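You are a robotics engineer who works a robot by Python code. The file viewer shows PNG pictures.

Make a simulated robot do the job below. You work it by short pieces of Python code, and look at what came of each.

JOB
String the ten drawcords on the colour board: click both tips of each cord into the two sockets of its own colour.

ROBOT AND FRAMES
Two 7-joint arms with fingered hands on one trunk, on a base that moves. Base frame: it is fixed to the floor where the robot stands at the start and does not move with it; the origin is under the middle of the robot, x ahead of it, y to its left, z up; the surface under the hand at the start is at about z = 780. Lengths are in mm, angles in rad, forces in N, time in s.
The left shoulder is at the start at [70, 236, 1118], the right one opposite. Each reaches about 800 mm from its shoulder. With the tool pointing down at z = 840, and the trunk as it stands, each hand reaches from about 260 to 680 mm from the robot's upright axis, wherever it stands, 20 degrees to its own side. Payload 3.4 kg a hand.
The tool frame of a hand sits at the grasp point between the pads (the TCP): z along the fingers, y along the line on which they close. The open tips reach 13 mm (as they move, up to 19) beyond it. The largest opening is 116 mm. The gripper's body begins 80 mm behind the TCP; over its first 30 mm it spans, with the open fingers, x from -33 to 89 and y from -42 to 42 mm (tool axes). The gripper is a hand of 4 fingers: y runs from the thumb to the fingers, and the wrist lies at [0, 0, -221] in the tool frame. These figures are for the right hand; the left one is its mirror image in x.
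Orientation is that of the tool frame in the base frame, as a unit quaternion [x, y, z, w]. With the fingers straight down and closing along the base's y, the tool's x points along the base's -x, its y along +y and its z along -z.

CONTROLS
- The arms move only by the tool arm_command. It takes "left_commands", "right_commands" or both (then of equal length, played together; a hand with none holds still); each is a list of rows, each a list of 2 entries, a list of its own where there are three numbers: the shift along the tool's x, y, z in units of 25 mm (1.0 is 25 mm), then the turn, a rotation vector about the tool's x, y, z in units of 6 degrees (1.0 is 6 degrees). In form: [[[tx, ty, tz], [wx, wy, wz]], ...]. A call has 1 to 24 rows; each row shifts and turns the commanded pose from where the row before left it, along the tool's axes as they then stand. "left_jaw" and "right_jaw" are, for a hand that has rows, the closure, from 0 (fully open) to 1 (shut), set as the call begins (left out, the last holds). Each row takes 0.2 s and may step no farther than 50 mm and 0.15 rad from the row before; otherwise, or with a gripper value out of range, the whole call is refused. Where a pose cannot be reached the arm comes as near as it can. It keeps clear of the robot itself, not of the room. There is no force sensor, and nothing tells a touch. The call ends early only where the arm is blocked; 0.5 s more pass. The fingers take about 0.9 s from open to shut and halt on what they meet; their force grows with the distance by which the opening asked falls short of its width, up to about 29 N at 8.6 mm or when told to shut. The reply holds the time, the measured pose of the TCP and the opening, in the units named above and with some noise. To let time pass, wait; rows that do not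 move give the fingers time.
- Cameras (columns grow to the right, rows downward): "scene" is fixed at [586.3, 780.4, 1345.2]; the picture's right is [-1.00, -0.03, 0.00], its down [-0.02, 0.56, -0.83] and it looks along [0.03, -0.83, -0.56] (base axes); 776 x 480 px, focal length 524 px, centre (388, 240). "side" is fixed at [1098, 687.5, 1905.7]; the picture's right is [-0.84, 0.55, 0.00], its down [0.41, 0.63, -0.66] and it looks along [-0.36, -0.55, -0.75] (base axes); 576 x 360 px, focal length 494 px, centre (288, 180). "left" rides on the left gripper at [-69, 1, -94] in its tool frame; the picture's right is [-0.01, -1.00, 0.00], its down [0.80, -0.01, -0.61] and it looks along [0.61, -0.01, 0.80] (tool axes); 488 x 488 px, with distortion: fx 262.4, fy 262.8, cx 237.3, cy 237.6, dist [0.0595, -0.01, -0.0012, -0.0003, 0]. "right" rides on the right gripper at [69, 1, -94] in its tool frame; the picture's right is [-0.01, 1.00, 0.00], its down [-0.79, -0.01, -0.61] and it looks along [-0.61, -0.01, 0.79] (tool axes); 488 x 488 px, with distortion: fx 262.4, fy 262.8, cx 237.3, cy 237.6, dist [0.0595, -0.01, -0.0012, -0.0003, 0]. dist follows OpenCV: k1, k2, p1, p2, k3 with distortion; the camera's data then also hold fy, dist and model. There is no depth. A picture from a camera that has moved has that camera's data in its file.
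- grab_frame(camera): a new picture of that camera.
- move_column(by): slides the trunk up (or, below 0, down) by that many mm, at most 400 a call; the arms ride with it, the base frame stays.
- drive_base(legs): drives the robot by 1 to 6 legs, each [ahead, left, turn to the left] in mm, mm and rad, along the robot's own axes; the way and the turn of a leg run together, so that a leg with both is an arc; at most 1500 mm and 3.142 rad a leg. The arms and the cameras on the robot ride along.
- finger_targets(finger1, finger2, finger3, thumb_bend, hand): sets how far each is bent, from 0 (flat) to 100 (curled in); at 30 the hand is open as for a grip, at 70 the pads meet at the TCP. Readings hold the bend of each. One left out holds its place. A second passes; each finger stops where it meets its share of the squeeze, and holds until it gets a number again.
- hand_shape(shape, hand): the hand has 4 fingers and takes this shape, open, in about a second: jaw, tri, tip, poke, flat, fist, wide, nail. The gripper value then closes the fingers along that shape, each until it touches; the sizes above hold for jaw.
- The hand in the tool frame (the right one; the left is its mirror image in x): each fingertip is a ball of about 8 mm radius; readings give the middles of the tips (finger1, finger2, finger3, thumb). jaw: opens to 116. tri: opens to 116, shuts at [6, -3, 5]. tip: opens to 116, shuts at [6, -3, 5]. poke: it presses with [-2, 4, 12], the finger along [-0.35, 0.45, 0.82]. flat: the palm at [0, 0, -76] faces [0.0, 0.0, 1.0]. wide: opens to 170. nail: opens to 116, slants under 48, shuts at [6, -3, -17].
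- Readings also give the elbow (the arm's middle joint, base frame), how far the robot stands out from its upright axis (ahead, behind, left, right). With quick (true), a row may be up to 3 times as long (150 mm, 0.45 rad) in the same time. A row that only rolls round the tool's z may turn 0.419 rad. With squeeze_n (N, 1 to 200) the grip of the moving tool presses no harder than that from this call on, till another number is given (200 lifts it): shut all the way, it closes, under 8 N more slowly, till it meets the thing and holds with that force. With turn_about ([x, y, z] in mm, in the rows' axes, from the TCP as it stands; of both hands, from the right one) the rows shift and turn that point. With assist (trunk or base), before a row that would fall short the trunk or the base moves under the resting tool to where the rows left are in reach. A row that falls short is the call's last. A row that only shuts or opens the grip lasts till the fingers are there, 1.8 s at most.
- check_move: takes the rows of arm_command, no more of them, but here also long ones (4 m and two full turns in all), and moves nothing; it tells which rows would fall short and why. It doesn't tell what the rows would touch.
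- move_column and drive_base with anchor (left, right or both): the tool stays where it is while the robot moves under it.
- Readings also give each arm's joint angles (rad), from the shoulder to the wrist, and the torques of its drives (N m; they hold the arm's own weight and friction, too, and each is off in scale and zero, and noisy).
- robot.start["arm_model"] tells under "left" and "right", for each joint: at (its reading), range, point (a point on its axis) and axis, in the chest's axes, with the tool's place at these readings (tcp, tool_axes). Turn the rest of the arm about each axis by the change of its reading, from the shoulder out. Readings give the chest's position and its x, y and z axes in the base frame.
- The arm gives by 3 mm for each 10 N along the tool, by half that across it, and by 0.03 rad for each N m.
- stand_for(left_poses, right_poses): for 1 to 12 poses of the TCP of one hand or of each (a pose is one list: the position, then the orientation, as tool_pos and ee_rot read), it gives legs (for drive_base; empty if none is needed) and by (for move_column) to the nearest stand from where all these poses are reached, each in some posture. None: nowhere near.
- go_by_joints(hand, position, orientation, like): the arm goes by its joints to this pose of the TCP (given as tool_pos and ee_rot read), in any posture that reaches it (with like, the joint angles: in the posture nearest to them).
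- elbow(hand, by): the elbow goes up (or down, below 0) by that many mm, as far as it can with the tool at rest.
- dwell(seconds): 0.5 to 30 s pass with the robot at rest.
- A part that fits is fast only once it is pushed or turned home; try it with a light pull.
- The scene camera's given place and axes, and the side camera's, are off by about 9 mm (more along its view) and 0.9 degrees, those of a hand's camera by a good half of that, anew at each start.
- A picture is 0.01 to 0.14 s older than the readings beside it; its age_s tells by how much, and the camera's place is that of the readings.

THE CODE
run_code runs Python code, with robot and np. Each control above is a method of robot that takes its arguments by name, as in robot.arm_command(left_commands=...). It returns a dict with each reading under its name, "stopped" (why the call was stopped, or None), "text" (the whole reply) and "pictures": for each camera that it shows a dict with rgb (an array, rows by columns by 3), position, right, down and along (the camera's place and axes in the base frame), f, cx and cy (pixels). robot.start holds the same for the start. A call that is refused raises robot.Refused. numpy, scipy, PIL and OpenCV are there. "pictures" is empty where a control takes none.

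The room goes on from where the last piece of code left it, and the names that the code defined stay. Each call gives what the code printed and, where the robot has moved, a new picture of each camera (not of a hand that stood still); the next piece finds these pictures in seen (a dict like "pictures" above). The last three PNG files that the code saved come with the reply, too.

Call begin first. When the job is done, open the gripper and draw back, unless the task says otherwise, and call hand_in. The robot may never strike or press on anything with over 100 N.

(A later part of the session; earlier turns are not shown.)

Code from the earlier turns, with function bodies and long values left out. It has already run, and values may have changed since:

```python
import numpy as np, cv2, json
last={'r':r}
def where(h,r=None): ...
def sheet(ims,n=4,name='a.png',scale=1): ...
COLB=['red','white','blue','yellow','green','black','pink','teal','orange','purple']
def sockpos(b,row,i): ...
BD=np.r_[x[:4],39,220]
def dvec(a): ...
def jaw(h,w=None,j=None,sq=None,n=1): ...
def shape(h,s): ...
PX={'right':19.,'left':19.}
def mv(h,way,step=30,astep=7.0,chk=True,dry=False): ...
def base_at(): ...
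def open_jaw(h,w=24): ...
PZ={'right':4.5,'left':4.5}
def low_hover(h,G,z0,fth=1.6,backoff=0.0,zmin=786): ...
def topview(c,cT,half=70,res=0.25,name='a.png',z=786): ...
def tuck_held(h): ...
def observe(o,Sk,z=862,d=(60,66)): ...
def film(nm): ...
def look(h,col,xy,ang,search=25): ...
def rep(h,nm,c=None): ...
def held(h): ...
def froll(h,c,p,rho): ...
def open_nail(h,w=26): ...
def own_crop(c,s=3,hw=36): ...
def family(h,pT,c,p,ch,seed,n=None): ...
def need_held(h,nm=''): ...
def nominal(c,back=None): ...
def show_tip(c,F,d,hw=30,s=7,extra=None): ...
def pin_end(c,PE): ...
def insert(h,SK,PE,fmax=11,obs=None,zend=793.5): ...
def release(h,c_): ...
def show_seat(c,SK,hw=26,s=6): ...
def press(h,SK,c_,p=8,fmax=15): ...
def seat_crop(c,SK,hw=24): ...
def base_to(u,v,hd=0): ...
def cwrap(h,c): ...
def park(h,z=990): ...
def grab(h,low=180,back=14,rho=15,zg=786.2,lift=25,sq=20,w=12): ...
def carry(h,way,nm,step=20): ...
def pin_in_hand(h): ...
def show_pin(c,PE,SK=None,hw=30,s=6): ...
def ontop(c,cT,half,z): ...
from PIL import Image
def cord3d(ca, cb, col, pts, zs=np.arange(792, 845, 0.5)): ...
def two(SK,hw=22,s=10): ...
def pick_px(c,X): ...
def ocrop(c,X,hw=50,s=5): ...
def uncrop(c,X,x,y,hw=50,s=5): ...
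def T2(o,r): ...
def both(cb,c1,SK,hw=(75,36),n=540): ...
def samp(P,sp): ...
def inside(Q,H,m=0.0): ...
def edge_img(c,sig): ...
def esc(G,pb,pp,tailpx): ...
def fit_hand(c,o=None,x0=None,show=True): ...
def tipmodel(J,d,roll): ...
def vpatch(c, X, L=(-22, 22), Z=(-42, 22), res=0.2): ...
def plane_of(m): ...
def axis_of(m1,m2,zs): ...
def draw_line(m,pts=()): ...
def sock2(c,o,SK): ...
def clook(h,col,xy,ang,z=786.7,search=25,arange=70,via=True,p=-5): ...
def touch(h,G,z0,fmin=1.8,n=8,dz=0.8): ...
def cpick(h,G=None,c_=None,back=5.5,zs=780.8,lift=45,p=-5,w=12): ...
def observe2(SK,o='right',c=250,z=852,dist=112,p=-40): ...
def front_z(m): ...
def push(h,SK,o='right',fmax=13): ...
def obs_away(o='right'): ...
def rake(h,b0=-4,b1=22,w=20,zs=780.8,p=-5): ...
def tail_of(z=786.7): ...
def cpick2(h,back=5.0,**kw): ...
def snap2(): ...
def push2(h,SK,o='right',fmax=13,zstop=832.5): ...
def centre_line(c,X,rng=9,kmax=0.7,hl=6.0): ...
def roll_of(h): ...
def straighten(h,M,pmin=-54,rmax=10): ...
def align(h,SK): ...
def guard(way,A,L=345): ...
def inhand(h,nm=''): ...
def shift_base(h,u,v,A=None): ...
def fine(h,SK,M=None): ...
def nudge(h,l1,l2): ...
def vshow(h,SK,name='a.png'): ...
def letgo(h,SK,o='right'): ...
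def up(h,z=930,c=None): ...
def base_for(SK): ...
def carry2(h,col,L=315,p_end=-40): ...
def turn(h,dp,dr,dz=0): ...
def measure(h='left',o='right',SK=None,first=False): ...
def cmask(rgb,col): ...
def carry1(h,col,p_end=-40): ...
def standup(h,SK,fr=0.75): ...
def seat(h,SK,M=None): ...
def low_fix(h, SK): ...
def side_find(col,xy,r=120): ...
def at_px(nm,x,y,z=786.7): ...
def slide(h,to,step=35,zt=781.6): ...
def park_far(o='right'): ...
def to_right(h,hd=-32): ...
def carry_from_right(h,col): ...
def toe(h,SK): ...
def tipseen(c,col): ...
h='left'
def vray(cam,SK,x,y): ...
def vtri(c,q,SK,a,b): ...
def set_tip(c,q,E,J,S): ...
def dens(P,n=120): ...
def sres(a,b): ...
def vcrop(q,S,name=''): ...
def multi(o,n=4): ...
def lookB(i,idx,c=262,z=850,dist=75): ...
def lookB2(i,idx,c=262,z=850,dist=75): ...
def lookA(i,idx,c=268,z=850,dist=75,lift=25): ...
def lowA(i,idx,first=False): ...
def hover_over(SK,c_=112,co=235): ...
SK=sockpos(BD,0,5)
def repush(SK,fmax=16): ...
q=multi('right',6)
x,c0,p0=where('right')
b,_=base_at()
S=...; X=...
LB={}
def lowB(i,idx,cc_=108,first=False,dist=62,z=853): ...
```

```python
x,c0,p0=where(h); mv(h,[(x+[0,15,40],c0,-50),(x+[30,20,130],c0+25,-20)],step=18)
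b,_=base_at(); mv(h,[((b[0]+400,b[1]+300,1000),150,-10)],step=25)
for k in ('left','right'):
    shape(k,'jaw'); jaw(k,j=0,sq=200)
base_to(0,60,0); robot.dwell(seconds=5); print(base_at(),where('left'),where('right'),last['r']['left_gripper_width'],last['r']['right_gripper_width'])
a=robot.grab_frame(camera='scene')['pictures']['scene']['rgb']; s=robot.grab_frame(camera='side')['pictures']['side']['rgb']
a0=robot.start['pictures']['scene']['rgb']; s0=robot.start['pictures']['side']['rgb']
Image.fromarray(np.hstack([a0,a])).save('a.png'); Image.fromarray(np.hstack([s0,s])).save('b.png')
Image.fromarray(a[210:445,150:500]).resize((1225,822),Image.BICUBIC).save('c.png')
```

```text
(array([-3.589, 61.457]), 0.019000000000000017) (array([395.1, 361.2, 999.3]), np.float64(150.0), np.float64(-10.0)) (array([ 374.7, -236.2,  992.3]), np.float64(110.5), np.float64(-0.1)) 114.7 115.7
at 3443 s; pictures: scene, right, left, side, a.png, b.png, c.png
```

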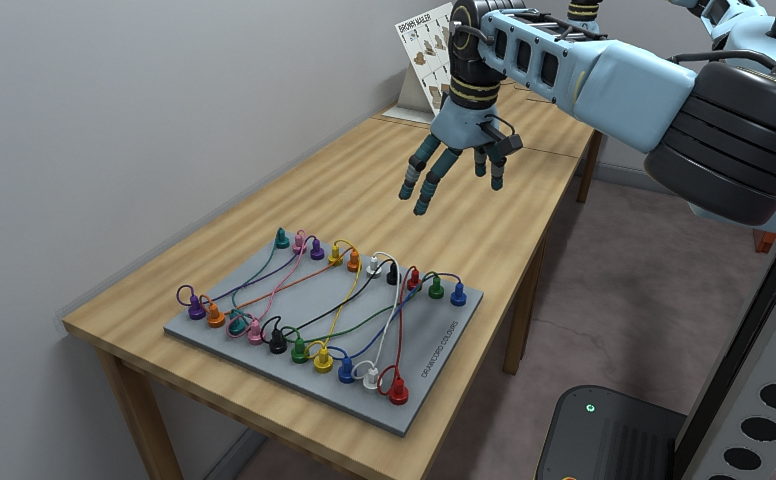

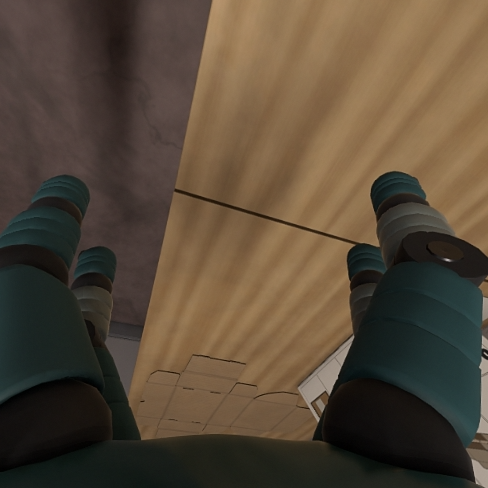

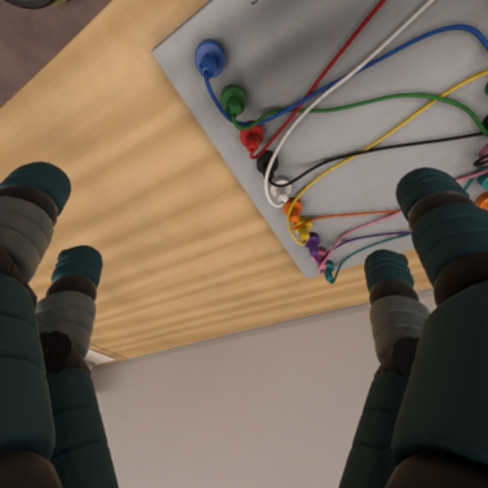

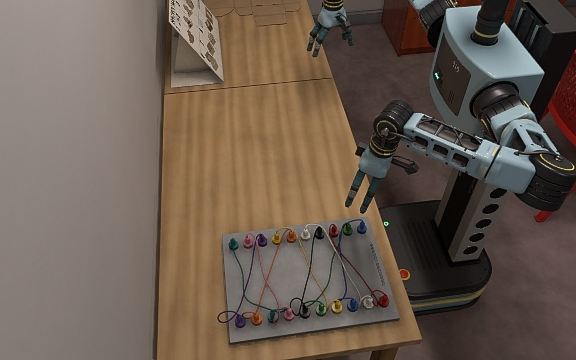

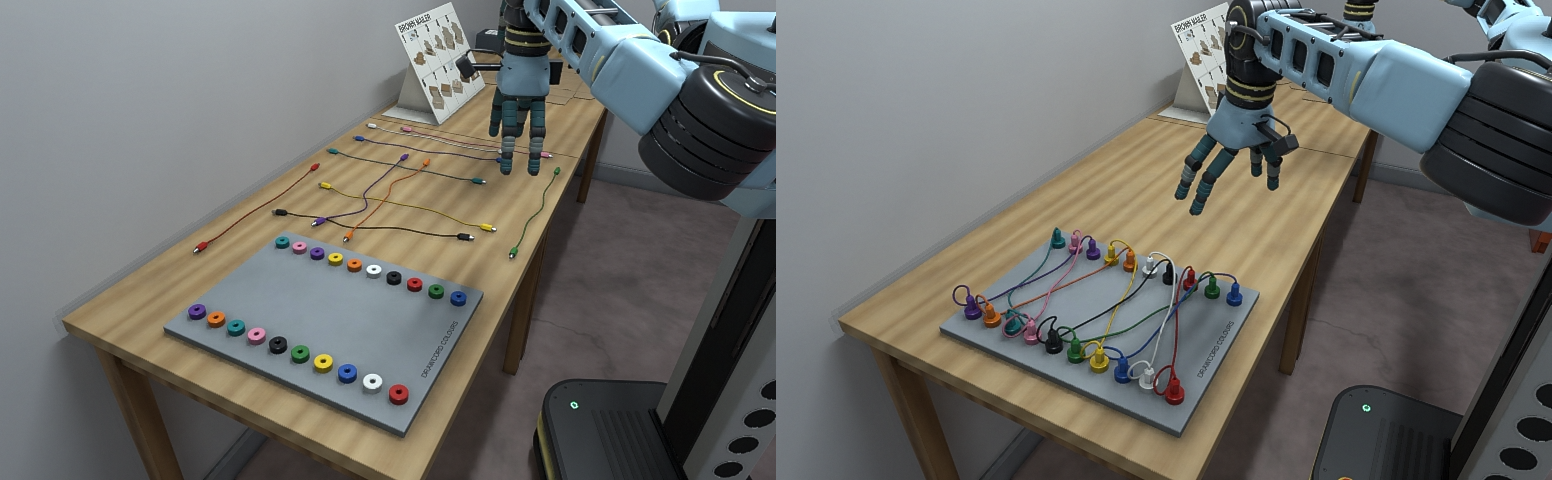

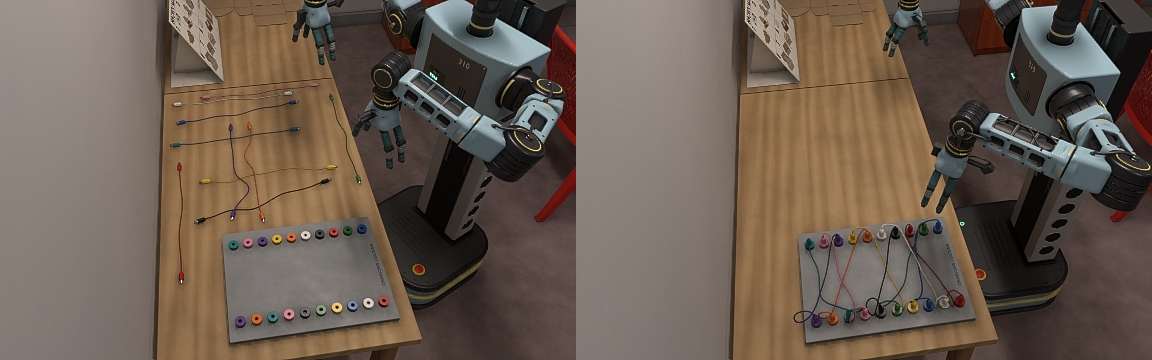

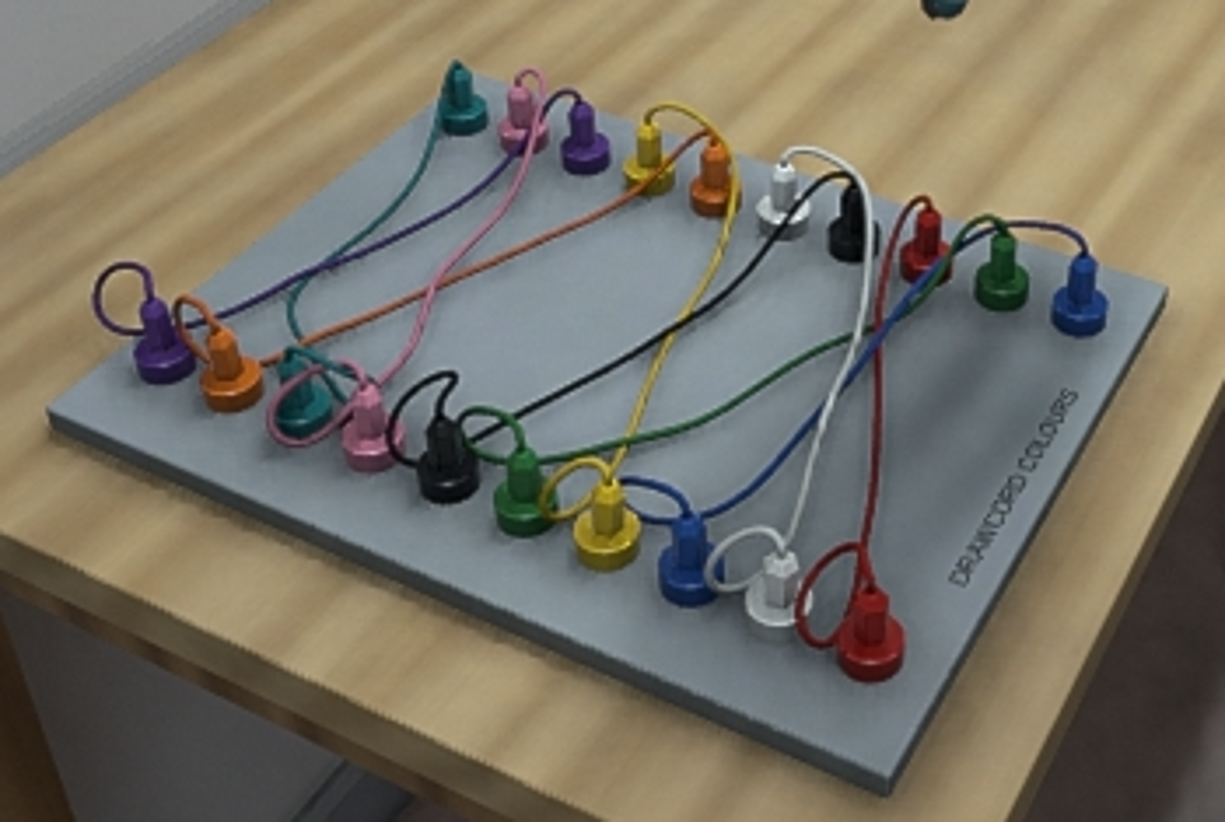

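Request:
hand_in()

```text
Handed in.
```

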